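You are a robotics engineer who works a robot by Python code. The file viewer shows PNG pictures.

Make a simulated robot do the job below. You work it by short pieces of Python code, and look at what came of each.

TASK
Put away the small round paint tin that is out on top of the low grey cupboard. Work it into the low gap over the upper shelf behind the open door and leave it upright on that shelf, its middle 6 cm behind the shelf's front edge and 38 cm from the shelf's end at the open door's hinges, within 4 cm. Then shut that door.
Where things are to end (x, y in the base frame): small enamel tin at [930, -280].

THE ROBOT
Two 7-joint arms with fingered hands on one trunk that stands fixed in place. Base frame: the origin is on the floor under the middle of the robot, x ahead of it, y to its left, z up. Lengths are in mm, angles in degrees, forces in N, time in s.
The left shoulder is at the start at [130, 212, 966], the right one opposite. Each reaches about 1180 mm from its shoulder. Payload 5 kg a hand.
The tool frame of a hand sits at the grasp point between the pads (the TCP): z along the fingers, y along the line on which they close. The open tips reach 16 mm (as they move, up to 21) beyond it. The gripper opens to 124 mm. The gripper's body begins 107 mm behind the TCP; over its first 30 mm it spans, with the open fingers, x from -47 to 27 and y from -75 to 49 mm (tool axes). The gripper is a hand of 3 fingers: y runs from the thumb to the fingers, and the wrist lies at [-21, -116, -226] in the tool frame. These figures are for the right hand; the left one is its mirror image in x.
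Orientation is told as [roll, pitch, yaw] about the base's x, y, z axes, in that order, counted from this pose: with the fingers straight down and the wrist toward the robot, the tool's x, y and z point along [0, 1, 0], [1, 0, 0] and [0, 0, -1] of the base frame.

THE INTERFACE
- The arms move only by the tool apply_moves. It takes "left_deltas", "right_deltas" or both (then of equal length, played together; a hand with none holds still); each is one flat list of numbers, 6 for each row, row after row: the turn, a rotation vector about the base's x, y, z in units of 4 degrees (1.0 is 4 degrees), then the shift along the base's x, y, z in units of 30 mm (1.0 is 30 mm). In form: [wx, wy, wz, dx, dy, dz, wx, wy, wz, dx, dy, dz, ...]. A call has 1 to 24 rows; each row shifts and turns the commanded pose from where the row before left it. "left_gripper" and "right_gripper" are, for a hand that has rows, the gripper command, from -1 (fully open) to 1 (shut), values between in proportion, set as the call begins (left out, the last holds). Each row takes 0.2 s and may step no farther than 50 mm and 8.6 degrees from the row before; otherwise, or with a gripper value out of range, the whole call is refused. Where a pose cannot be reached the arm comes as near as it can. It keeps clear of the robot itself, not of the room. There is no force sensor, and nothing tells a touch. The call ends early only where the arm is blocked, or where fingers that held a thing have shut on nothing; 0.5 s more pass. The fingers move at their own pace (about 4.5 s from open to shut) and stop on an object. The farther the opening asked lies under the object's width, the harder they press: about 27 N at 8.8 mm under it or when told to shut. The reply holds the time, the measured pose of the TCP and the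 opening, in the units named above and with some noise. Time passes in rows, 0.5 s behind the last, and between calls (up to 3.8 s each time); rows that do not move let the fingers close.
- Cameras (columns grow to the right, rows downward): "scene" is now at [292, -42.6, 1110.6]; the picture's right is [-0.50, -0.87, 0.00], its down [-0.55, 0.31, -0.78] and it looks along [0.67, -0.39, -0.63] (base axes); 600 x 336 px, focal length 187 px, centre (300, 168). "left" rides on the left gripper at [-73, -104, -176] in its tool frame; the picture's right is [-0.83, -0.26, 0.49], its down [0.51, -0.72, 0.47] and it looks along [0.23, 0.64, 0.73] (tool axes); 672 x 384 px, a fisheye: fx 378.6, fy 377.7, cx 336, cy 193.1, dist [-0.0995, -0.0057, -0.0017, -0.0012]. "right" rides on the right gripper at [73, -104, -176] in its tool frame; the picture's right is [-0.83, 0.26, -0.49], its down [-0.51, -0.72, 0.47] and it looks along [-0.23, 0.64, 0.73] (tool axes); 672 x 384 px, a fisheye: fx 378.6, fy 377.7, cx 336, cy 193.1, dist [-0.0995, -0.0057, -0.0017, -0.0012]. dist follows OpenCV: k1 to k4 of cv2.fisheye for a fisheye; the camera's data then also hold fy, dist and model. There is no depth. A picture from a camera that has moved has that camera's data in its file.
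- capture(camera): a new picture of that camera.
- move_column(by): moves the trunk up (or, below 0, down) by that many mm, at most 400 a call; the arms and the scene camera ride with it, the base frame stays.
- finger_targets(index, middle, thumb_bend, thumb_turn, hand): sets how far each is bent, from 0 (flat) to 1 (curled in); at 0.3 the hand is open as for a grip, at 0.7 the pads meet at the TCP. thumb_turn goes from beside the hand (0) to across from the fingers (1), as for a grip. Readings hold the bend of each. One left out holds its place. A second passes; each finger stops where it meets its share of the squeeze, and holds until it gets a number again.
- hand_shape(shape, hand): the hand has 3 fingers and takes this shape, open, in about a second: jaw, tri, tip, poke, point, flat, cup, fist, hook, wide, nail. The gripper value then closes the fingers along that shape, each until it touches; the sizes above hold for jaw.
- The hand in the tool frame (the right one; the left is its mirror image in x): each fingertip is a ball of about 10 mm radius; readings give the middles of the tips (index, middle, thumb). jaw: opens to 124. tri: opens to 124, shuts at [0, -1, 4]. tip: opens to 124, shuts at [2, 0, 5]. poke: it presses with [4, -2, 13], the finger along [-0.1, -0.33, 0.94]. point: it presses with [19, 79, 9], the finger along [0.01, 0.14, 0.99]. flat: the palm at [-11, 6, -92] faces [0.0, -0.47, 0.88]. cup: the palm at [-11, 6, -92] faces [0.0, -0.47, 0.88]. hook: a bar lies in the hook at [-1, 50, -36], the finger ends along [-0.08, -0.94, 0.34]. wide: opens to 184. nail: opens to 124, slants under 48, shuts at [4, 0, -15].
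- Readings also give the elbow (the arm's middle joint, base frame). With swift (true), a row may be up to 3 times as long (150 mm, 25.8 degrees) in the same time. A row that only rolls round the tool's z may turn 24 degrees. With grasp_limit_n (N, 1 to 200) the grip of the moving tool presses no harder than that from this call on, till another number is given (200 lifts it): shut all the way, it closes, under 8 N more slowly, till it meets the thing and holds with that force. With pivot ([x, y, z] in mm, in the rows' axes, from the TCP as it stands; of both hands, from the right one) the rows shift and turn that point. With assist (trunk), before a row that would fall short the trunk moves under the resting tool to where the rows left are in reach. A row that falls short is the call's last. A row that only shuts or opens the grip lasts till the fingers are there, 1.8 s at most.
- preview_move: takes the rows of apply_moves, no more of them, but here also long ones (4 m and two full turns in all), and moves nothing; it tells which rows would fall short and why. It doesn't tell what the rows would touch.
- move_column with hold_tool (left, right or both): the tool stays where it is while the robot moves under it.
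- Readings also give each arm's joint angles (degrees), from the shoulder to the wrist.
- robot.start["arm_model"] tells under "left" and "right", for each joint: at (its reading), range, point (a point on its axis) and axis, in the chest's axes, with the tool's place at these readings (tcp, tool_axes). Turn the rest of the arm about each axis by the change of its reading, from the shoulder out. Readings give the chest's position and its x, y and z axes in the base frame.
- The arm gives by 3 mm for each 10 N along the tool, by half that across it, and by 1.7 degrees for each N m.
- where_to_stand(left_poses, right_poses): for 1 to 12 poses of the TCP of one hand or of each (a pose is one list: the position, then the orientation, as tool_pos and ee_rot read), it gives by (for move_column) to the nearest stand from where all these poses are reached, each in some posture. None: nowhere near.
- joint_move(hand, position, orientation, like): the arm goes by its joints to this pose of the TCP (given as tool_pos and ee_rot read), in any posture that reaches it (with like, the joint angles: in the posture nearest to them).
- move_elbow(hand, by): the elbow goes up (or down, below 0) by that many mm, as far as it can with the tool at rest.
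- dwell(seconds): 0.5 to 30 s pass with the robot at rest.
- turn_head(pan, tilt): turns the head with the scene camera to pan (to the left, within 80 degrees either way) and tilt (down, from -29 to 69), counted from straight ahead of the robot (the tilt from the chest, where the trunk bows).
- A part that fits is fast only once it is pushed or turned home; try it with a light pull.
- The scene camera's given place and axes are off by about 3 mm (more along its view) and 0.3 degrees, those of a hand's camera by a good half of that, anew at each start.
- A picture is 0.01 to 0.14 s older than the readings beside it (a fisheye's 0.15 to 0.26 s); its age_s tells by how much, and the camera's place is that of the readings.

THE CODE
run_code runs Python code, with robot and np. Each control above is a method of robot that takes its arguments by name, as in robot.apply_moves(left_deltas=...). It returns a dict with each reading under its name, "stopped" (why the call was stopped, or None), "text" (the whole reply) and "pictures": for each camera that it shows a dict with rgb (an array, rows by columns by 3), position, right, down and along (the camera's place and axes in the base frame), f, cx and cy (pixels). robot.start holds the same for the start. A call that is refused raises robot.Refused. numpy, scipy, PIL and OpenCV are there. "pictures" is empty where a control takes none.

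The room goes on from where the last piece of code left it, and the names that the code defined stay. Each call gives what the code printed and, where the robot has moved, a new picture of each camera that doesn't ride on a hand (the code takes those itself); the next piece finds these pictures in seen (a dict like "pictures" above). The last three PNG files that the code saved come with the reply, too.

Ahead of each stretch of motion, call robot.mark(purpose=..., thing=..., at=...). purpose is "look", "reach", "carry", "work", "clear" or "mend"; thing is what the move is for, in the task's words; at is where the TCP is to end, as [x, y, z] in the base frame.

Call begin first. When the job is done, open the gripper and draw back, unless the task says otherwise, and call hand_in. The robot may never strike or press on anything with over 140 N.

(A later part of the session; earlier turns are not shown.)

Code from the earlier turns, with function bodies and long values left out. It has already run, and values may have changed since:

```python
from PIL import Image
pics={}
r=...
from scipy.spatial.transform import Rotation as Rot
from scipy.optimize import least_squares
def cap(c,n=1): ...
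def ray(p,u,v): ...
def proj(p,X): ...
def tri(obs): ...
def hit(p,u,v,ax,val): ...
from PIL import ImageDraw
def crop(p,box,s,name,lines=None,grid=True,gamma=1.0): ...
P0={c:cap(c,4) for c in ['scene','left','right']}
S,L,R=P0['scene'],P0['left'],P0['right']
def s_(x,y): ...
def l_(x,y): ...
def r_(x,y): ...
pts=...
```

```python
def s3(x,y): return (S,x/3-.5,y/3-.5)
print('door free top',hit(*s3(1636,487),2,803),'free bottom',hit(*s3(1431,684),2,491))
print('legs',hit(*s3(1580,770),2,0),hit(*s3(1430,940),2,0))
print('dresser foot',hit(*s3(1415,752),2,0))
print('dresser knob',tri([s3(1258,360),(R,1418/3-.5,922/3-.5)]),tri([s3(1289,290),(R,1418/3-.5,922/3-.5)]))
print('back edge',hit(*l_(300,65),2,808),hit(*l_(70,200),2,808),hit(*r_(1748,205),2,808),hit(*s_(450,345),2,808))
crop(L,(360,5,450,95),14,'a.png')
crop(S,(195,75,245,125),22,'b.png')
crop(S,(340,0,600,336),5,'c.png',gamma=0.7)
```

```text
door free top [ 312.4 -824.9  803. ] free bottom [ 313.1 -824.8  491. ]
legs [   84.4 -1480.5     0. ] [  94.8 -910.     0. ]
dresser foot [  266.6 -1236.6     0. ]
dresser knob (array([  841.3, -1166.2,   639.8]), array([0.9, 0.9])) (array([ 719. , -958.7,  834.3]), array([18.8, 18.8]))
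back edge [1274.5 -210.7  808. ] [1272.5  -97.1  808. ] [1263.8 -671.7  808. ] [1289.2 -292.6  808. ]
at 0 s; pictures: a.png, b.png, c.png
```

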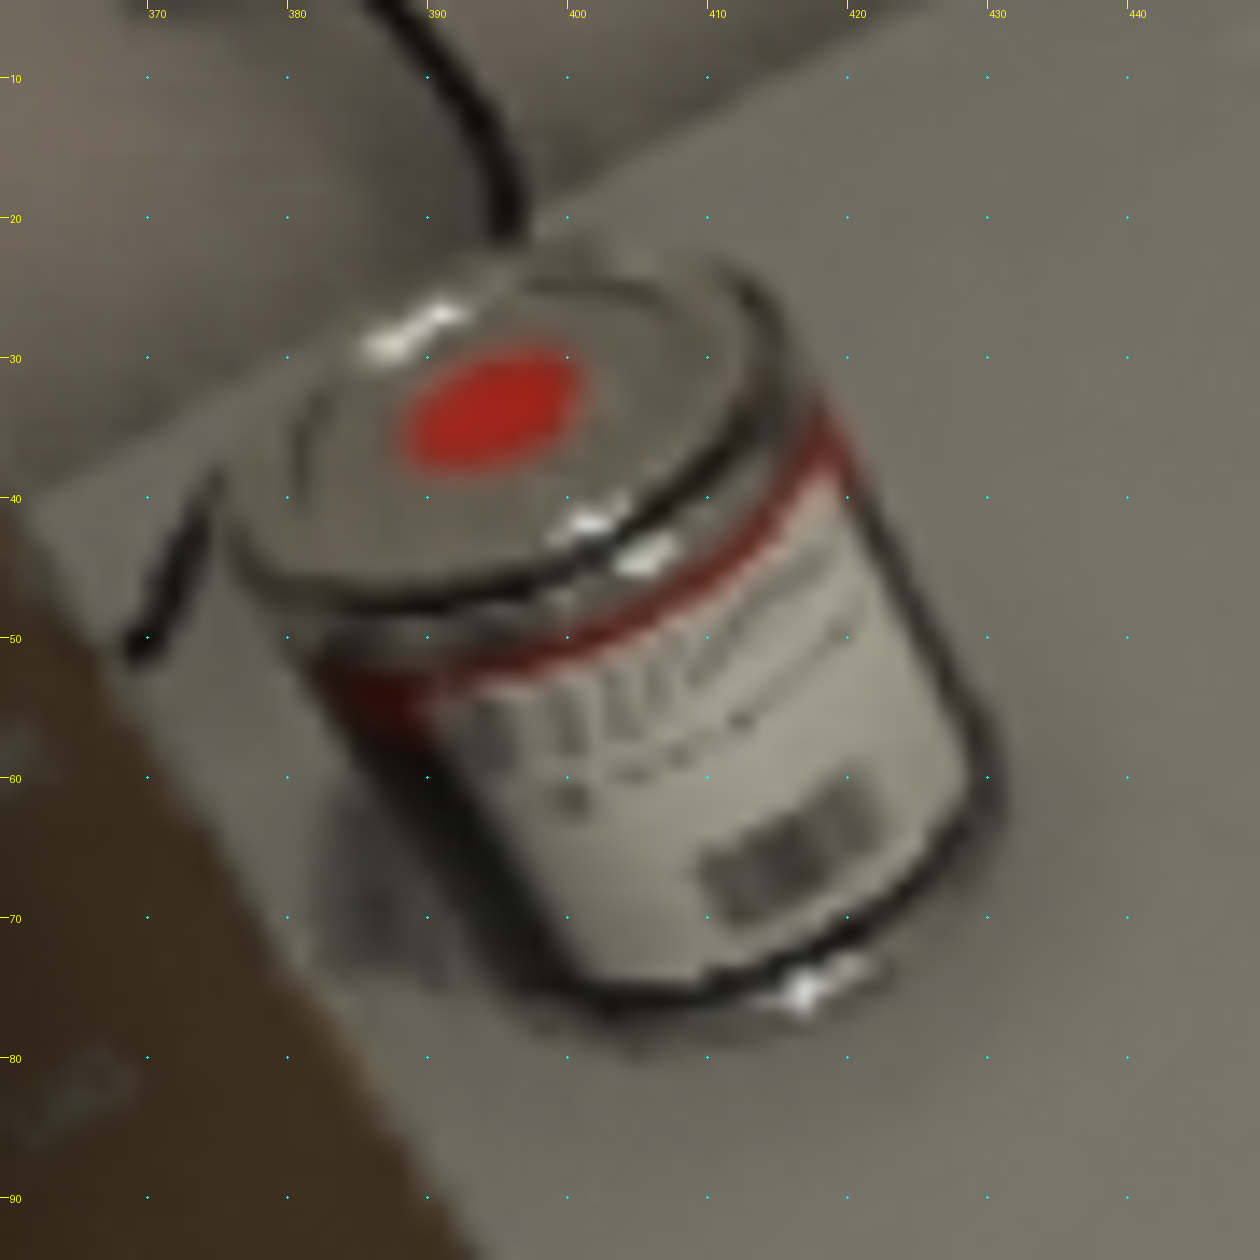

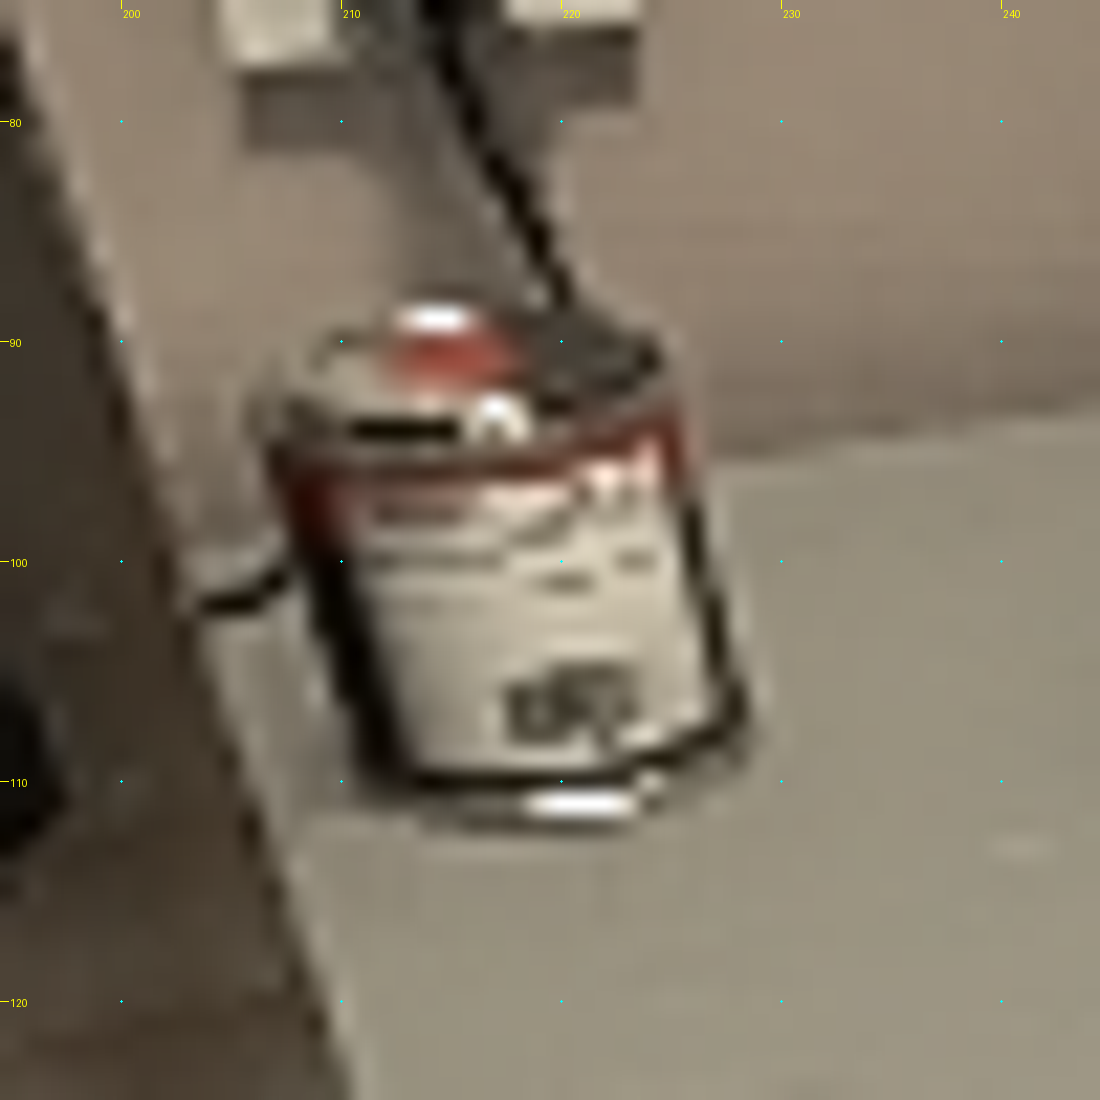

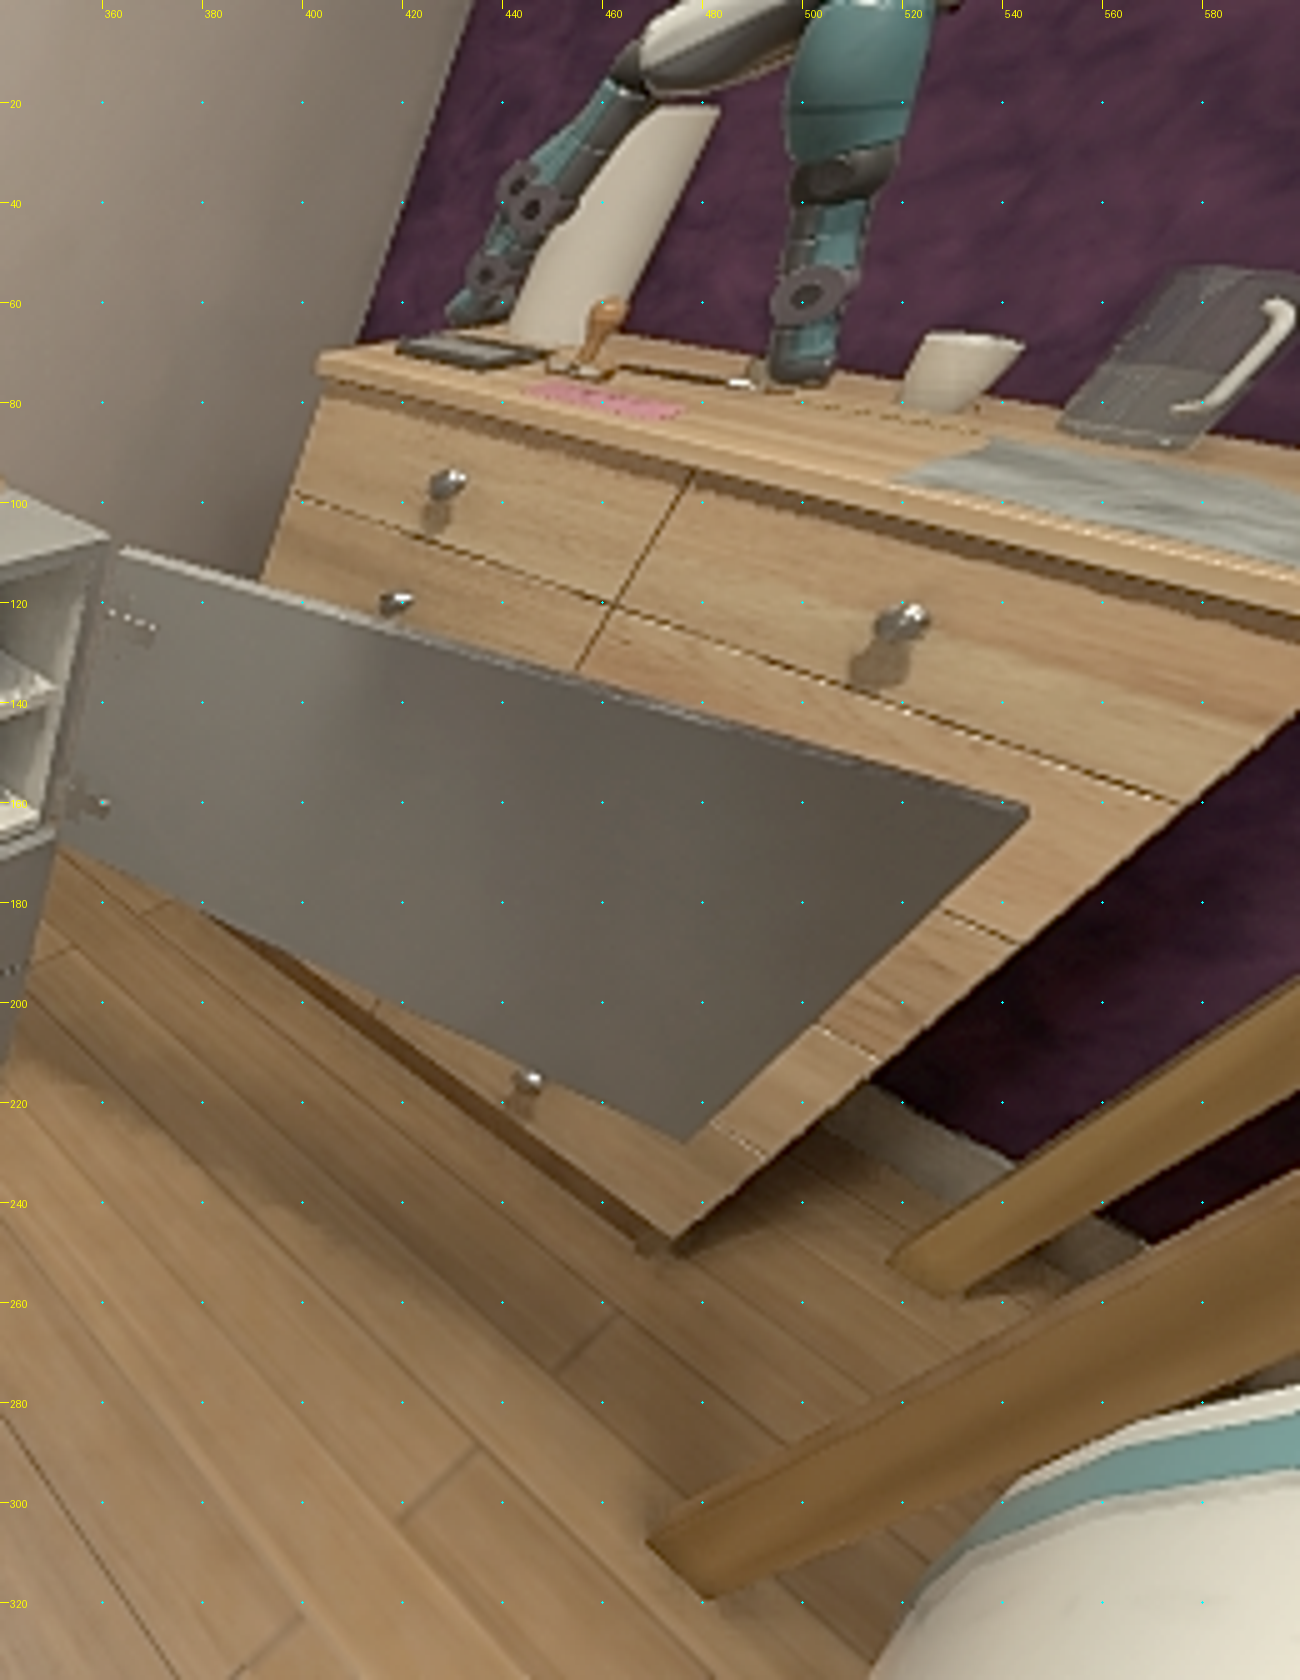

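```python
base={'S':S,'L':L,'R':R}
key={id(S):'S',id(L):'L',id(R):'R'}
def adj(p,d):
    q=dict(p);Rr=Rot.from_rotvec(np.radians(d[3:6]))
    q['position']=p['position']+d[:3]
    for k in['right','down','along']: q[k]=Rr.apply(p[k])
    return q
def cams(x): return {k:adj(base[k],x[6*i:6*i+6]) for i,k in enumerate('SLR')}
names=list(pts)
flat=['cork bottom near','cork bottom near right','spot','toolbox corner','black near','top right corner']
def res(x):
    C=cams(x);r=[]
    for j,n in enumerate(names):
        X=x[19+3*j:22+3*j]
        for p,u,v in pts[n]:
            r+=list((proj(C[key[id(p)]],X)[0]-[u,v])/(0.4 if p is S else 0.6))
        if n in flat: r.append((X[2]-x[18])/1.0)
    sig=np.array([3]*3+[.3]*3+([2]*3+[.25]*3)*2)
    return np.r_[r,x[:18]/sig]
x0=np.r_[np.zeros(18),808,np.concatenate([tri(pts[n])[0] for n in names])]
o=least_squares(res,x0,loss='soft_l1')
with np.printoptions(precision=2): print(o.x[:19],o.cost)
for j,n in enumerate(names): print(n,o.x[19+3*j:22+3*j])
C=cams(o.x);ZT=o.x[18]
def cyl(c,r,z0,z1):
    t=np.linspace(0,2*np.pi,50)
    return [np.c_[c[0]+r*np.cos(t),c[1]+r*np.sin(t),t*0+z] for z in (z0,z1)]
tt=o.x[19:22]
crop(C['L'],(360,5,450,95),10,'a.png',lines=cyl(tt,33,ZT,tt[2]))
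crop(C['S'],(195,75,245,125),16,'b.png',lines=cyl(tt,33,ZT,tt[2]))
```

```text
[  1.19  -0.11  -2.09  -0.35   0.37   0.02  -0.64   0.26   0.7    0.14   0.01   0.14   0.12  -0.21   0.1   -0.01  -0.03  -0.22 804.58] 7.292972594125773
tin top [1124.  -133.4  876.3]
cork bottom near [ 908.8 -376.8  804.9]
cork bottom near right [ 919.2 -435.5  804.7]
cork top far left [1011.9 -357.7  831.6]
spot [ 931.  -276.3  804.2]
toolbox corner [1088.3 -342.6  804.8]
black near [1048.7 -251.6  804.6]
ldoor top front corner [ 833.6 -129.9  798.6]
ldoor bottom corner [ 832.9 -128.3  485.6]
top right corner [ 850.1 -676.1  804.2]
shelf right [ 864.7 -659.9  651.3]
bottom right [ 850.5 -659.3  501.8]
oven corner [922.9 -68.5 818.5]
lower knob [913.9 -33.1 896. ]
oven top corner [ 920.3  -69.6 1059.1]
door hinge top inner [ 823.7 -659.   801.6]
handle top [792.1 -84.7 759.4]
at 0 s; pictures: a.png, b.png
```

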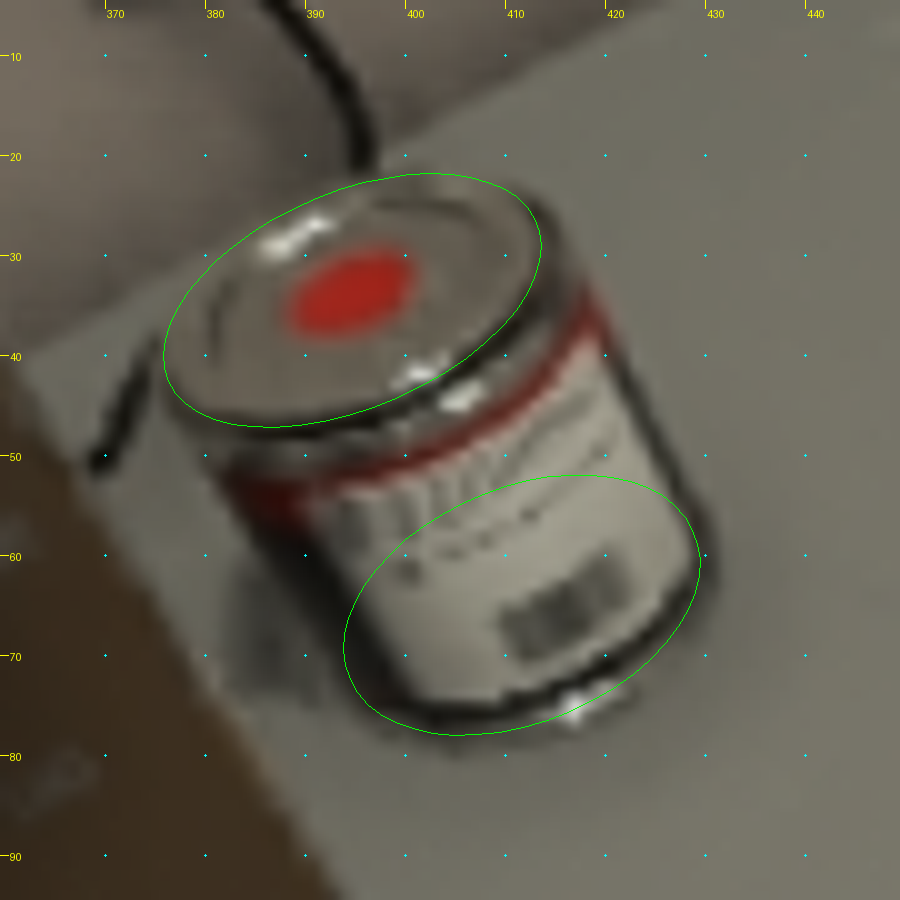

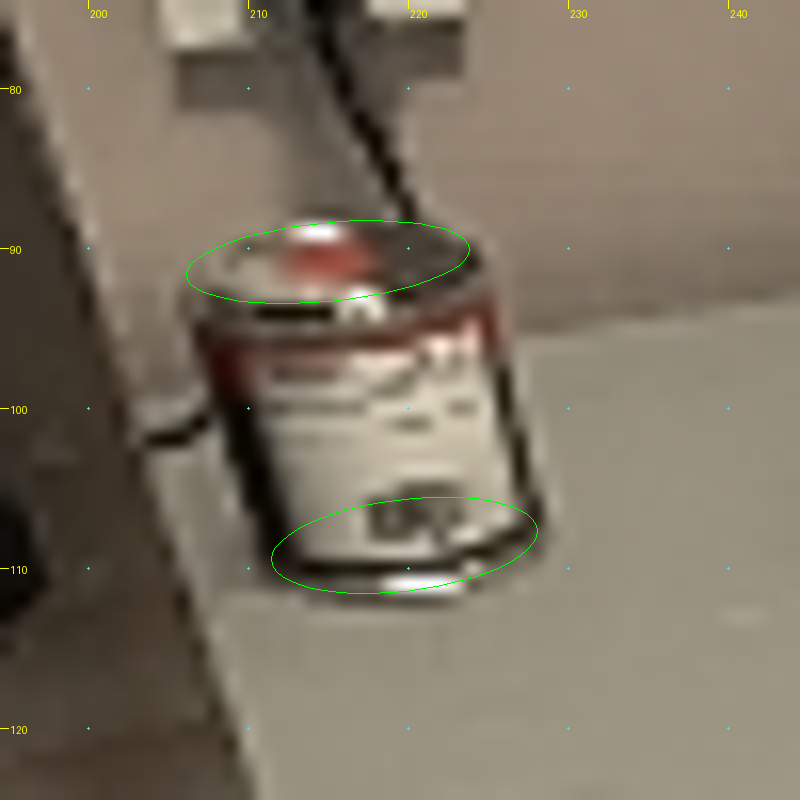

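```python
def seg(a,b,n=30): return np.linspace(a,b,n)
def cup(xf=850,zt=804.5,zu=786.5,xs=868,zs=650):
    return [seg([xf,-129,zt],[xf,-676,zt]),seg([xf,-129,zu],[xf,-659,zu]),seg([xs,-129,zs],[xs,-659,zs]),seg([xs,-129,zs-18],[xs,-659,zs-18]),seg([xs,-659,zs],[1200,-659,zs]),seg([xf,-659,zu],[xf,-659,502]),seg([832,-129,799],[832,-129,486])]
crop(C['R'],(60,0,350,240),5,'a.png',lines=cup())
crop(C['L'],(480,30,672,280),5,'b.png',lines=cup())
R0=np.array([[0,1,0],[1,0,0],[0,0,-1.]]).T
def rpy2R(r): return Rot.from_euler('xyz',r,degrees=True).as_matrix()@R0
def R2rpy(M): return Rot.from_matrix(M@R0.T).as_euler('xyz',degrees=True)
def side(a,p):
    a,p=np.radians([a,p])
    z=np.array([np.cos(a)*np.cos(p),np.sin(a)*np.cos(p),-np.sin(p)]);y=np.array([np.sin(a),-np.cos(a),0])
    return np.c_[np.cross(y,z),y,z]
AM=robot.start['arm_model']
def fk(q,st,h='right'):
    m=AM[h];T=np.eye(4);P=[]
    for i in range(7):
        p=np.array(m['point'][i]);ax=np.array(m['axis'][i])
        P.append((T@np.r_[p,1])[:3])
        Rr=Rot.from_rotvec(ax*np.radians(q[i]-m['at'][i])).as_matrix()
        A=np.eye(4);A[:3,:3]=Rr;A[:3,3]=p-Rr@p;T=T@A
    Cm=np.array(st['chest axes']).T;c=np.array(st['chest position'])
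    tcp=(T@np.r_[m['tcp'],1])[:3];Rt=T[:3,:3]@np.array(m['tool_axes']).T
    return Cm@tcp+c,Cm@Rt,np.array(P)@Cm.T+c
def ik(p,M,q0,st,h='right',w=0.05):
    lo,hi=np.array(AM[h]['range']).T
    def f(q):
        t,Rt,_=fk(q,st,h)
        return np.r_[t-p,5*np.degrees(Rot.from_matrix(Rt@M.T).as_rotvec()),w*(q-q0)]
    o=least_squares(f,np.clip(q0,lo+.01,hi-.01),bounds=(lo,hi))
    return o.x,np.linalg.norm(o.fun[:6])
st=robot.start
q=np.array(st['right_joint angles']);print(fk(q,st))
def row(p0,M0,p1,M1): return list(np.degrees(Rot.from_matrix(M1@M0.T).as_rotvec())/4)+list((np.array(p1)-p0)/30)
p0=np.array(st['right_tool_pos']);M0=rpy2R(st['right_ee_rot'])
Mg=side(45,15);print(R2rpy(Mg))
way=[(p0,M0),(np.array([900,-300,900.]),Mg),(np.array([1050,-207,860.]),Mg),(np.array([1123,-134,848.]),Mg),(np.array([760,-300,880.]),Mg),(np.array([760,-300,710.]),Mg),(np.array([930,-280,700.]),Mg)]
from scipy.spatial.transform import Slerp
for (a,A),(b,B) in zip(way[:-1],way[1:]):
    sl=Slerp([0,1],Rot.from_matrix([A,B]))
    for t in np.linspace(0,1,9)[1:]:
        q,e=ik(a+(b-a)*t,sl(t).as_matrix(),q,st)
    P=fk(q,st)[2];print(b,q,round(e,1),'elbow',P[3],'wrist',P[5],P[6])
rows=sum([row(*a,*b) for a,b in zip(way[:-1],way[1:])],[])
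print(robot.preview_move(right_deltas=rows)['text'])
```

```text
(array([ 540. , -649.8, 1017. ]), array([[ 0.,  1.,  0.],
       [ 1., -0.,  0.],
       [ 0.,  0., -1.]]), array([[ 129.4, -128.3,  965.6],
       [ 129.4, -212. ,  965.6],
       [  90.6, -290.9, 1079. ],
       [  30.5, -493.4, 1341.3],
       [ 155.9, -566.6, 1327.8],
       [ 424.2, -671. , 1242.6],
       [ 457.3, -671. , 1198.6]]))
[ 75.   0. -45.]
[ 900. -300.  900.] [-28.4 110.4  63.3 114.9   8.7 -35.8 172. ] 0.2 elbow [ 320.1 -649.3 1015.8] wrist [ 660.2 -376.2  938. ] [ 713.7 -369.5  926.6]
[1050. -207.  860.] [-44.6 130.6  77.3  92.6   7.6 -35.2 172. ] 0.0 elbow [ 467.3 -552.4  976.4] wrist [ 810.2 -283.1  897.8] [ 863.6 -276.5  886.4]
[1123. -134.  848.] [-46.9 143.2  78.6  78.6   8.6 -33.7 172. ] 0.0 elbow [ 533.5 -470.5  964.8] wrist [ 883.2 -210.1  885.8] [ 936.6 -203.5  874.4]
[ 760. -300.  880.] [-42.7  95.   77.5 134.1   6.6 -42.2 166.1] 0.0 elbow [ 206.5 -685.5  964.5] wrist [ 520.2 -376.1  917.8] [ 573.6 -369.5  906.4]
[ 760. -300.  710.] [-66.   99.7  84.  128.5  -9.1 -42.2 172. ] 38.2 elbow [ 238.2 -677.6  925.8] wrist [ 529.7 -372.9  789.7] [ 581.7 -366.8  772.8]
[ 930. -280.  700.] [-66.  116.9  88.5 105.   -6.  -35.5 172. ] 24.8 elbow [ 364.8 -622.6  887.1] wrist [ 696.1 -354.6  765.9] [ 748.6 -348.2  750.7]
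right hand would fall short: row 5, 6 (row 5: joint 1, 7 at its end (1 is at the shoulder); short by 97.0 mm and 1.0 degrees; another posture of the arm reaches the last pose; with assist the robot looks for a place from which the rows are in reach)
right fingertips at the last pose, as now bent (base frame): [[985.0, -326.0, 709.0], [982.0, -331.0, 684.0], [881.0, -228.0, 700.0]]
at 0 s; pictures: scene, a.png, b.png
```

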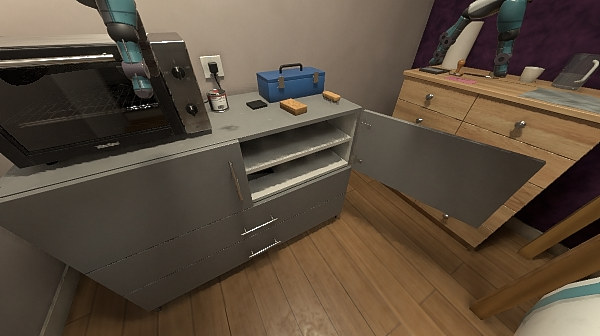

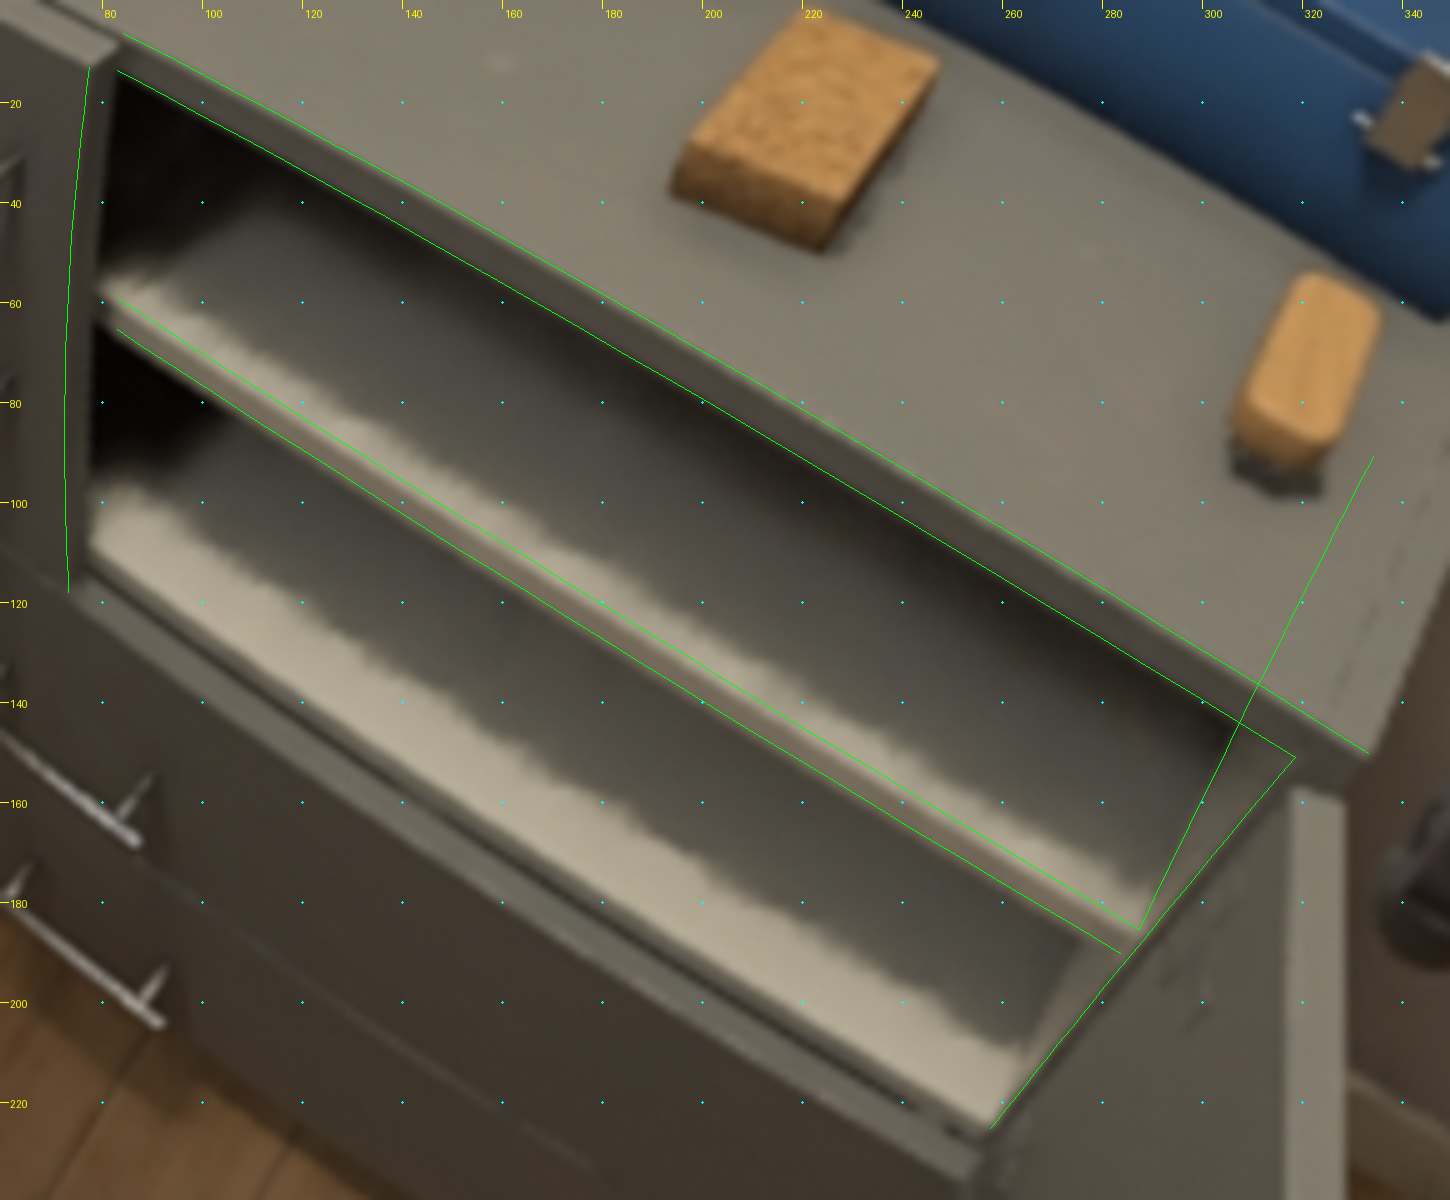

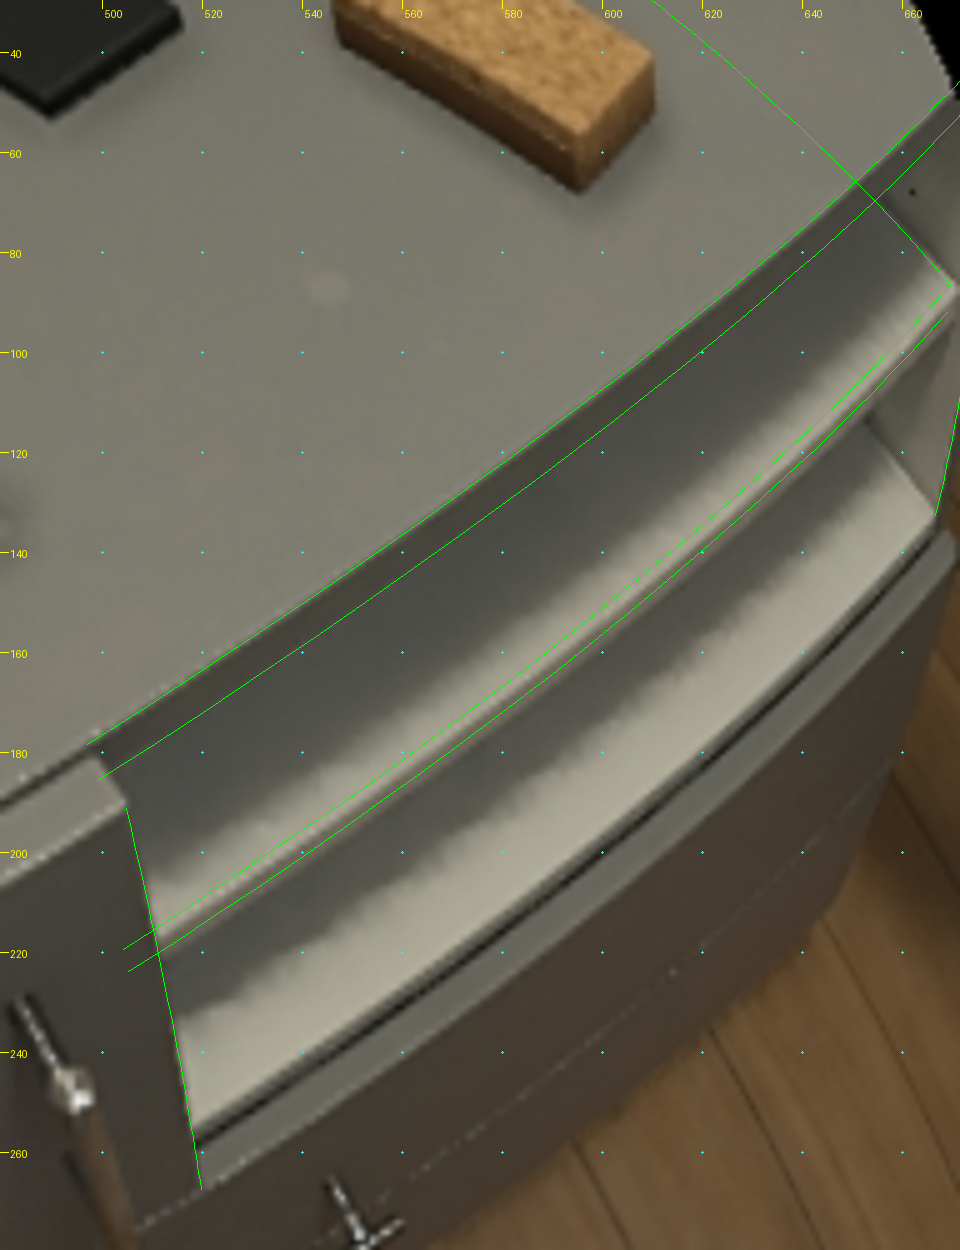

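```python
rng=np.random.default_rng(0)
lo,hi=np.array(AM['right']['range']).T
def sols(p,M,n=40):
    out=[]
    for i in range(n):
        q,e=ik(np.array(p,float),M,rng.uniform(lo,hi),st,w=0.003)
        if e<1.5: out.append(q)
    return out
for p,M in [([1123,-134,848],side(45,15)),([930,-280,700],side(45,15)),([930,-280,700],side(25,15)),([780,-290,710],side(25,15))]:
    print(p)
    for q in sorted(sols(p,M,50),key=lambda q:(np.sign(q[5]),np.sign(q[6]),fk(q,st)[2][3][2])):
        print('  ',q,'elbow',fk(q,st)[2][3],'margin',round(min((q-lo).min(),(hi-q).min())))
```

```text
.1] elbow [ 372.7 -620.   898.6] margin 1
   [ 120.    62.3 -102.7  104.3  -20.2  -37.3 -169.7] elbow [ 375.2 -619.4  904.4] margin 2
   [ 135.6   59.  -123.5  104.3  -24.2  -40.7 -156.6] elbow [ 401.9 -606.8  962.2] margin 15
   [ 140.    57.4 -129.6  104.3  -25.2  -42.  -152.3] elbow [ 411.3 -599.9  981. ] margin 17
   [144.3 -23.  136.  104.3  -6.3 -76.7 -50.3] elbow [ 574.9  -47.8 1034.6] margin 0
   [ -23.2  137.9   21.3  104.3  -28.1  -51.1 -127.6] elbow [ 473.8 -523.3 1086.5] margin 9
   [151.  -15.  147.  104.3 -11.3 -75.  -61.5] elbow [ 581.3 -107.1 1087.8] margin 0
   [ -20.3  145.2   12.9  104.3  -27.7  -55.  -118.5] elbow [ 498.2 -478.3 1118. ] margin 2
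   [ -19.9  147.    11.1  104.3  -27.5  -55.9 -116.4] elbow [ 503.6 -466.9 1124.2] margin 0
   [ -19.9  147.    11.1  104.3  -27.5  -55.9 -116.4] elbow [ 503.6 -466.9 1124.2] margin 0
   [ -19.9  147.    11.1  104.3  -27.6  -55.9 -116.4] elbow [ 503.6 -466.9 1124.2] margin 0
   [ 60.6   5.2  13.2 104.3  28.  -49.4  57.8] elbow [ 312.7 -263.1  525.2] margin 28
   [ 61.9   0.4  17.4 104.3  28.1 -51.9  51.7] elbow [ 323.  -225.6  526.8] margin 23
   [ 62.2  -0.4  18.1 104.3  28.  -52.3  50.8] elbow [ 324.8 -219.6  527.5] margin 23
   [ 63.7  -4.5  21.9 104.3  27.8 -54.5  45.6] elbow [ 335.2 -187.7  532.9] margin 19
   [ 64.6  -6.7  24.  104.3  27.6 -55.7  42.9] elbow [ 341.3 -170.8  537.1] margin 16
   [ 58.7  21.5  -0.5 104.3  24.8 -41.4  80.1] elbow [ 290.6 -386.9  548.9] margin 40
   [ 66.9 -11.3  28.8 104.3  26.9 -58.3  36.9] elbow [ 355.5 -134.9  549.6] margin 12
   [ 59.   26.2  -4.7 104.3  22.9 -39.4  87.3] elbow [ 287.9 -420.5  563.6] margin 40
   [ 69.7 -15.8  33.9 104.3  25.9 -60.8  31.1] elbow [ 370.9 -101.2  566.2] margin 7
   [ 59.2  28.1  -6.3 104.3  22.  -38.6  90.2] elbow [ 287.3 -433.3  570.3] margin 40
   [ 75.6 -22.7  43.6 104.3  23.6 -64.8  21.3] elbow [399.3 -49.9 603.6] margin 0
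   [ 75.9 -23.   44.  104.3  23.5 -65.   20.9] elbow [400.6 -47.8 605.5] margin 0
   [ 75.9 -23.   44.  104.3  23.5 -65.   20.9] elbow [400.6 -47.8 605.5] margin 0
   [ 75.9 -23.   44.  104.3  23.5 -65.   20.9] elbow [400.6 -47.8 605.5] margin 0
   [ 62.2  39.7 -18.3 104.3  14.6 -34.5 110.7] elbow [ 290.  -508.8  624.5] margin 40
   [ 66.9  47.4 -28.7 104.3   7.6 -32.8 126.8] elbow [ 298.4 -552.6  673. ] margin 40
   [ 70.2  50.9 -34.7 104.3   3.8 -32.3 134.9] elbow [ 304.3 -570.4  698.8] margin 37
   [ 73.3  53.4 -39.9 104.3   0.8 -32.2 141.3] elbow [ 309.7 -582.4  719.6] margin 31
   [ 85.5  59.4 -57.9 104.3  -7.6 -32.8 159.4] elbow [ 328.5 -608.2  782.4] margin 13
   [ 97.8  62.1 -74.2 104.3 -13.2 -34.1 172. ] elbow [ 345.2 -618.4  829.8] margin 0
   [  62.     0.2   17.6  104.3 -151.9   52.  -128.5] elbow [ 323.4 -224.5  527. ] margin 12
   [  60.3   33.8  -11.9  104.3 -161.2   36.4  -80.1] elbow [ 287.3 -472.   594.6] margin 3
   [  61.5   37.9  -16.2  104.3 -164.    35.1  -72.8] elbow [ 288.9 -497.6  614.6] margin 0
   [  61.5   37.9  -16.2  104.3 -164.    35.1  -72.8] elbow [ 288.9 -497.6  614.6] margin 0
   [  61.5   37.9  -16.2  104.3 -164.    35.1  -72.8] elbow [ 288.9 -497.6  614.6] margin 0
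   [105.8  62.8 -84.5 104.3 164.   35.1  -1.1] elbow [ 355.7 -620.9  857.1] margin 0
   [105.8  62.8 -84.5 104.3 164.   35.1  -1.1] elbow [ 355.7 -620.9  857.1] margin 0
   [-59.2 117.8  76.3 104.3 159.6  37.4  10.9] elbow [ 376.4 -619.1  907. ] margin 4
   [ 136.1   58.9 -124.1  104.3  155.7   40.8   23.8] elbow [ 402.8 -606.2  963.9] margin 8
   [-42.4 121.7  53.7 104.3 155.4  41.2  25.3] elbow [ 406.  -603.9  970.4] margin 9
   [-20.  146.3  11.8 104.3 152.4  55.5  62.8] elbow [ 501.5 -471.4 1121.7] margin 1
   [-19.9 147.   11.1 104.3 152.4  55.9  63.6] elbow [ 503.7 -466.9 1124.1] margin 0
[930, -280, 700]
   [ -58.9  124.    75.4  108.4   -9.7  -66.1 -172. ] elbow [ 418.2 -589.4  899.6] margin 0
   [ -29.5  138.1   33.6  108.4   -3.5  -69.1 -144.7] elbow [ 489.4 -516.9 1053. ] margin 9
   [ 150.8   41.6 -147.   108.4   -3.4  -69.1 -144.1] elbow [ 490.6 -514.7 1055.4] margin 0
   [ -23.6  147.    21.9  108.4   -0.6  -69.5 -133.1] elbow [ 515.7 -461.4 1102.4] margin 0
   [ -23.6  147.    21.9  108.4   -0.6  -69.5 -133.1] elbow [ 515.7 -461.4 1102.4] margin 0
   [ -23.6  147.    21.9  108.4   -0.6  -69.5 -133.1] elbow [ 515.7 -461.4 1102.4] margin 0
   [ 58.1   5.4   2.8 108.4 -10.4 -47.7  94. ] elbow [ 294.4 -258.3  517.5] margin 28
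   [ 58.1  12.9  -3.2 108.4 -12.2 -49.3 104.6] elbow [ 292.  -316.5  526.5] margin 36
   [ 58.2  14.3  -4.4 108.4 -12.4 -49.6 106.5] elbow [ 292.  -327.   529.1] margin 36
   [ 58.3  15.2  -5.1 108.4 -12.6 -49.8 107.8] elbow [ 292.1 -334.1  531.1] margin 36
   [ 62.8 -16.4  21.4 108.4  -2.9 -44.8  60.9] elbow [323.2 -89.1 544.2] margin 7
   [ 60.2  25.5 -14.2 108.4 -14.2 -52.5 121.9] elbow [ 297.  -410.1  562. ] margin 36
   [ 66.  -23.   28.3 108.4  -0.1 -44.6  49.8] elbow [338.7 -40.5 569.4] margin 0
   [ 66.  -23.   28.3 108.4  -0.1 -44.6  49.8] elbow [338.7 -40.5 569.4] margin 0
   [ 70.7  43.9 -36.7 108.4 -14.7 -58.  147.6] elbow [ 326.5 -527.9  663. ] margin 24
   [ 96.5  55.8 -73.1 108.4 -12.5 -63.2 172. ] elbow [ 377.2 -588.2  800.5] margin 0
[780, -290, 710]
   [ 119.1   68.1 -107.7  129.4  -15.8  -76.  -172. ] elbow [ 331.8 -643.   907.3] margin 0
   [ 119.1   68.1 -107.7  129.4  -15.8  -76.  -172. ] elbow [ 331.8 -643.   907.3] margin 0
   [ 132.    65.7 -122.8  129.4  -14.9  -77.5 -166.1] elbow [ 353.9 -635.5  945.5] margin 6
   [ 151.2   56.4 -147.   129.3  -12.   -80.8 -152.2] elbow [ 405.3 -599.4 1028.6] margin 0
   [ -16.2  147.     9.6  129.4   -4.9  -84.8 -125.6] elbow [ 492.4 -467.7 1147.3] margin 0
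   [ -16.2  147.     9.6  129.4   -4.9  -84.8 -125.6] elbow [ 492.4 -467.7 1147.3] margin 0
   [ -16.2  147.     9.6  129.4   -4.9  -84.8 -125.6] elbow [ 492.4 -467.7 1147.3] margin 0
   [ -16.2  147.     9.6  129.4   -4.9  -84.8 -125.6] elbow [ 492.4 -467.7 1147.3] margin 0
   [ 42.   15.    1.3 129.4  -9.7 -54.5 103.8] elbow [ 163.4 -336.6  503.5] margin 15
   [ 42.   15.7   0.9 129.4 -10.  -54.7 104.7] elbow [ 163.3 -342.   505. ] margin 15
   [ 49.1 -19.5  22.3 129.3   4.3 -52.6  56.2] elbow [217.  -64.6 517.5] margin 3
   [ 42.   20.7  -1.9 129.4 -11.5 -55.7 111.1] elbow [ 163.7 -380.   517.5] margin 15
   [ 42.   20.9  -2.  129.4 -11.6 -55.7 111.3] elbow [ 163.7 -381.2  518. ] margin 15
   [ 50.7 -23.   25.  129.3   5.8 -53.   51.2] elbow [227.6 -38.9 529.1] margin 0
   [ 50.7 -23.   25.  129.3   5.8 -53.   51.2] elbow [227.6 -38.9 529.1] margin 0
   [ 50.7 -23.   25.  129.3   5.8 -53.   51.2] elbow [227.6 -38.9 529.1] margin 0
   [ 50.7 -23.   25.  129.3   5.8 -53.   51.2] elbow [227.6 -38.9 529.1] margin 0
   [ 47.3  45.  -19.  129.4 -16.8 -62.3 141.1] elbow [ 194.  -541.8  623.2] margin 15
   [ 55.9  56.3 -32.9 129.4 -17.8 -66.3 155.3] elbow [ 225.6 -599.   698.9] margin 15
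   [ 79.7  66.7 -62.6 129.4 -17.5 -71.3 172. ] elbow [ 275.3 -638.9  802.4] margin 0
   [ 79.7  66.7 -62.6 129.4 -17.5 -71.3 172. ] elbow [ 275.3 -638.9  802.4] margin 0
   [ 45.1  39.4 -14.2 129.3 164.   60.5 -45.8] elbow [ 182.8 -508.6  592.3] margin 0
   [ 45.1  39.4 -14.2 129.3 164.   60.5 -45.8] elbow [ 182.9 -508.6  592.3] margin 0
   [ 53.7  54.2 -29.7 129.3 162.3  65.5 -27.4] elbow [ 218.8 -589.4  683.2] margin 2
   [ 57.1  57.2 -34.4 129.3 162.2  66.7 -23.5] elbow [ 228.9 -603.   706. ] margin 2
   [ 58.4  58.2 -36.3 129.3 162.1  67.1 -22.1] elbow [ 232.6 -607.3  714. ] margin 2
   [ 62.3  60.7 -41.4 129.3 162.1  68.1 -18.6] elbow [ 242.4 -617.4  735.2] margin 2
   [ 72.9  65.  -54.5 129.3 162.3  70.3 -11.5] elbow [ 263.9 -633.3  779.5] margin 2
   [110.2  68.8 -97.5 129.3 163.7  75.    4.4] elbow [ 318.9 -645.1  884. ] margin 0
   [111.8  68.7 -99.3 129.3 163.8  75.1   5. ] elbow [ 321.1 -644.9  888. ] margin 0
   [-65.8 111.5  78.  129.3 163.9  75.4   6. ] elbow [ 324.5 -644.4  894.1] margin 0
   [-64.3 111.6  76.3 129.3 164.   75.6   6.6] elbow [ 326.7 -644.   898.1] margin 0
   [-64.3 111.6  76.2 129.3 164.   75.6   6.6] elbow [ 326.8 -644.   898.2] margin 0
at 0 s; pictures: none, as the robot has not moved
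```

```python
def ikz(p,M,ez,q0,st,h='right'):
    def f(q):
        t,Rt,P=fk(q,st,h)
        return np.r_[t-p,5*np.degrees(Rot.from_matrix(Rt@M.T).as_rotvec()),0.05*(P[3][2]-ez)]
    o=least_squares(f,np.clip(q0,lo+.01,hi-.01),bounds=(lo,hi))
    return o.x,np.linalg.norm(o.fun[:6])
qn=np.array([75,50,-40,100,0,-33,140.])
for p,M in [([860,-310,920],side(45,15)),([1123,-134,846],side(45,15)),([780,-290,870],side(40,15)),([780,-290,710],side(35,15)),([930,-280,700],side(35,15))]:
    for ez in [700,780,840,900]:
        q,e=ikz(np.array(p),M,ez,qn,st);print(p,q,round(e,1),fk(q,st)[2][3])
qs=np.array(st['right_joint angles'])
q1,e=ikz(np.array([860,-310,920]),side(45,15),840,qn,st)
for t in np.linspace(0,1,11):
    t_,M,P=fk(qs+(q1-qs)*t,st);print(t_,R2rpy(M),'el',P[3],'wr',P[5])
```

```text
[860, -310, 920] [ 70.   48.8  -8.3 120.4  32.  -56.3 108. ] 0.0 [ 309.5 -568.7  700. ]
[860, -310, 920] [ 75.5  60.9 -21.  120.4  29.9 -49.4 122.4] 0.0 [ 291.2 -623.8  780. ]
[860, -310, 920] [ 84.4  68.2 -34.6 120.4  27.1 -45.1 133. ] 0.0 [ 283.3 -648.7  840. ]
[860, -310, 920] [101.5  73.8 -55.9 120.4  23.2 -41.6 144.1] 0.0 [ 279.2 -663.   900. ]
[1123, -134, 846] [ 92.9  18.6 -26.2  78.5  12.9 -43.2 101.8] 0.0 [ 504.7 -349.   700. ]
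[1123, -134, 846] [103.4  30.6 -50.8  78.5  13.6 -39.3 126.4] 0.0 [ 513.6 -431.4  780. ]
[1123, -134, 846] [112.5  35.2 -67.4  78.5  12.7 -37.1 141.5] 0.0 [ 520.2 -460.4  840. ]
[1123, -134, 846] [122.3  37.2 -83.9  78.5  11.  -35.3 156.2] 0.0 [ 526.7 -472.8  900. ]
[780, -290, 870] [ 56.8  54.2  -7.6 133.6  17.8 -58.8 124.7] 0.0 [ 235.3 -597.2  700. ]
[780, -290, 870] [ 61.9  65.4 -18.1 133.6  14.2 -55.4 138.8] 0.0 [ 231.9 -642.4  780. ]
[780, -290, 870] [ 71.   72.7 -30.8 133.6  11.2 -53.5 149. ] 0.0 [ 233.7 -663.1  840. ]
[780, -290, 870] [ 91.9  78.3 -55.1 133.6   7.8 -52.1 159.1] 0.0 [ 238.5 -674.6  900. ]
[780, -290, 710] [ 48.8  57.2 -23.2 127.9 -11.4 -51.  148.9] 0.0 [ 193.2 -606.4  700. ]
[780, -290, 710] [ 62.5  67.2 -42.2 127.9 -15.7 -54.  164.4] 0.0 [ 226.2 -643.7  780. ]
[780, -290, 710] [ 75.5  71.1 -58.  127.9 -17.5 -55.8 172. ] 0.1 [ 246.3 -654.8  822.6]
[780, -290, 710] [ 75.8  71.2 -58.2 127.9 -17.4 -55.8 172. ] 0.4 [ 246.5 -655.   823.3]
[930, -280, 700] [ 72.7  50.2 -39.9 107.1  -8.1 -45.6 147.8] 0.0 [ 317.6 -564.5  700. ]
[930, -280, 700] [ 88.   57.6 -61.8 107.1 -11.4 -47.8 164.8] 0.0 [ 344.3 -598.7  780. ]
[930, -280, 700] [ 97.2  59.5 -73.9 107.1 -12.5 -48.9 172. ] 0.1 [ 358.2 -606.7  817.3]
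[930, -280, 700] [ 97.3  59.5 -74.1 107.2 -12.4 -49.  172. ] 0.5 [ 358.5 -606.9  818.1]
[ 540.  -649.8 1017. ] [ 0. -0. -0.] el [  30.5 -493.4 1341.3] wr [ 424.2 -671.  1242.6]
[ 591.  -629.6  992.2] [  7.8 -10.   -0.7] el [  30.6 -543.5 1298. ] wr [ 438.  -679.4 1189.3]
[ 638.9 -606.6  976.4] [ 16.4 -18.7  -4.3] el [  36.6 -587.5 1249.4] wr [ 456.  -677.4 1138.5]
[ 682.6 -582.2  967.1] [ 26.3 -25.2 -10.4] el [  48.8 -624.4 1197. ] wr [ 477.2 -665.6 1092. ]
[ 721.9 -556.8  961.2] [ 37.4 -28.9 -18.6] el [  67.2 -653.7 1142.1] wr [ 500.7 -644.7 1050.9]
[ 757.  -529.8  956.2] [ 48.4 -29.2 -27.4] el [  91.6 -674.8 1086.3] wr [ 525.1 -615.5 1016.4]
[ 787.8 -499.4  950.4] [ 58.1 -26.5 -35.3] el [ 121.7 -687.2 1030.8] wr [ 549.3 -579.1  989.1]
[ 814.4 -463.6  943.2] [ 65.6 -21.4 -41.1] el [ 156.8 -690.8  977.3] wr [ 572.1 -536.7  969.6]
[ 836.1 -420.8  934.9] [ 70.7 -14.8 -44.5] el [ 196.1 -685.5  926.8] wr [ 592.2 -489.5  958. ]
[ 851.9 -369.6  926.7] [ 73.7  -7.5 -45.7] el [ 238.7 -671.4  880.8] wr [ 608.6 -438.9  954.2]
[ 860. -310.  920.] [ 75.   0. -45.] el [ 283.3 -648.7  840. ] wr [ 620.2 -386.1  957.8]
at 0 s; pictures: none, as the robot has not moved
```

```python
def show(r):
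    for k in ['stopped','t','right_tool_pos','right_ee_rot','right_grip_width','right_bend','right_fingertips','right_joint angles','right_elbow','chest position']: print(k,r[k])
robot.mark(purpose='reach',thing='small round paint tin',at=[860,-310,920])
r=robot.joint_move(hand='right',position=[860,-310,920],orientation=[75,0,-45],like=[float(v) for v in q1])
print(r['text']);st=r
R1=cap('right',3);S1=cap('scene',3)
crop(R1,(0,0,672,384),3,'a.png',lines=cyl([1123,-134],35,804.5,876.5)+cup(xs=865,zs=651))
crop(S1,(0,0,600,336),3,'b.png')
```

```text
t: 6.5
left_tool_pos: [723.1, 16.0, 1026.0]
left_ee_rot: [-0.1, 0.0, 0.0]
left_grip_width: 123.8
left_shape: jaw
left_bend: [0.3, 0.3, 0.3, 0.97]
left_fingertips: [[-8.9, 70.8, 4.3], [16.1, 72.3, 5.0], [-0.2, -71.6, 1.0]]
left_joint angles: [134.4, 27.0, -54.8, 110.8, 65.0, -115.1, 68.4]
left_elbow: [568.4, 405.3, 1004.2]
right_tool_pos: [861.1, -310.4, 919.3]
right_ee_rot: [74.9, -0.1, -44.8]
right_grip_width: 123.6
right_shape: jaw
right_bend: [0.3, 0.3, 0.3, 0.97]
right_fingertips: [[8.4, 71.6, 4.3], [-16.5, 72.3, 5.5], [0.4, -72.2, 1.9]]
right_joint angles: [153.8, 75.0, -115.8, 120.2, 13.1, -36.4, 166.1]
right_elbow: [280.4, -667.0, 1007.7]
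trunk travel left (down, up): [-160.0, 403.0]
chest position: [114.3, -0.3, 979.5]
chest axes: [[0.7412, 0.0, -0.6713], [0.0, 1.0, 0.0], [0.6713, 0.0, 0.7412]]
head pan, tilt: [-29.8, 39.0]
at 7 s; pictures: scene, b.png
```

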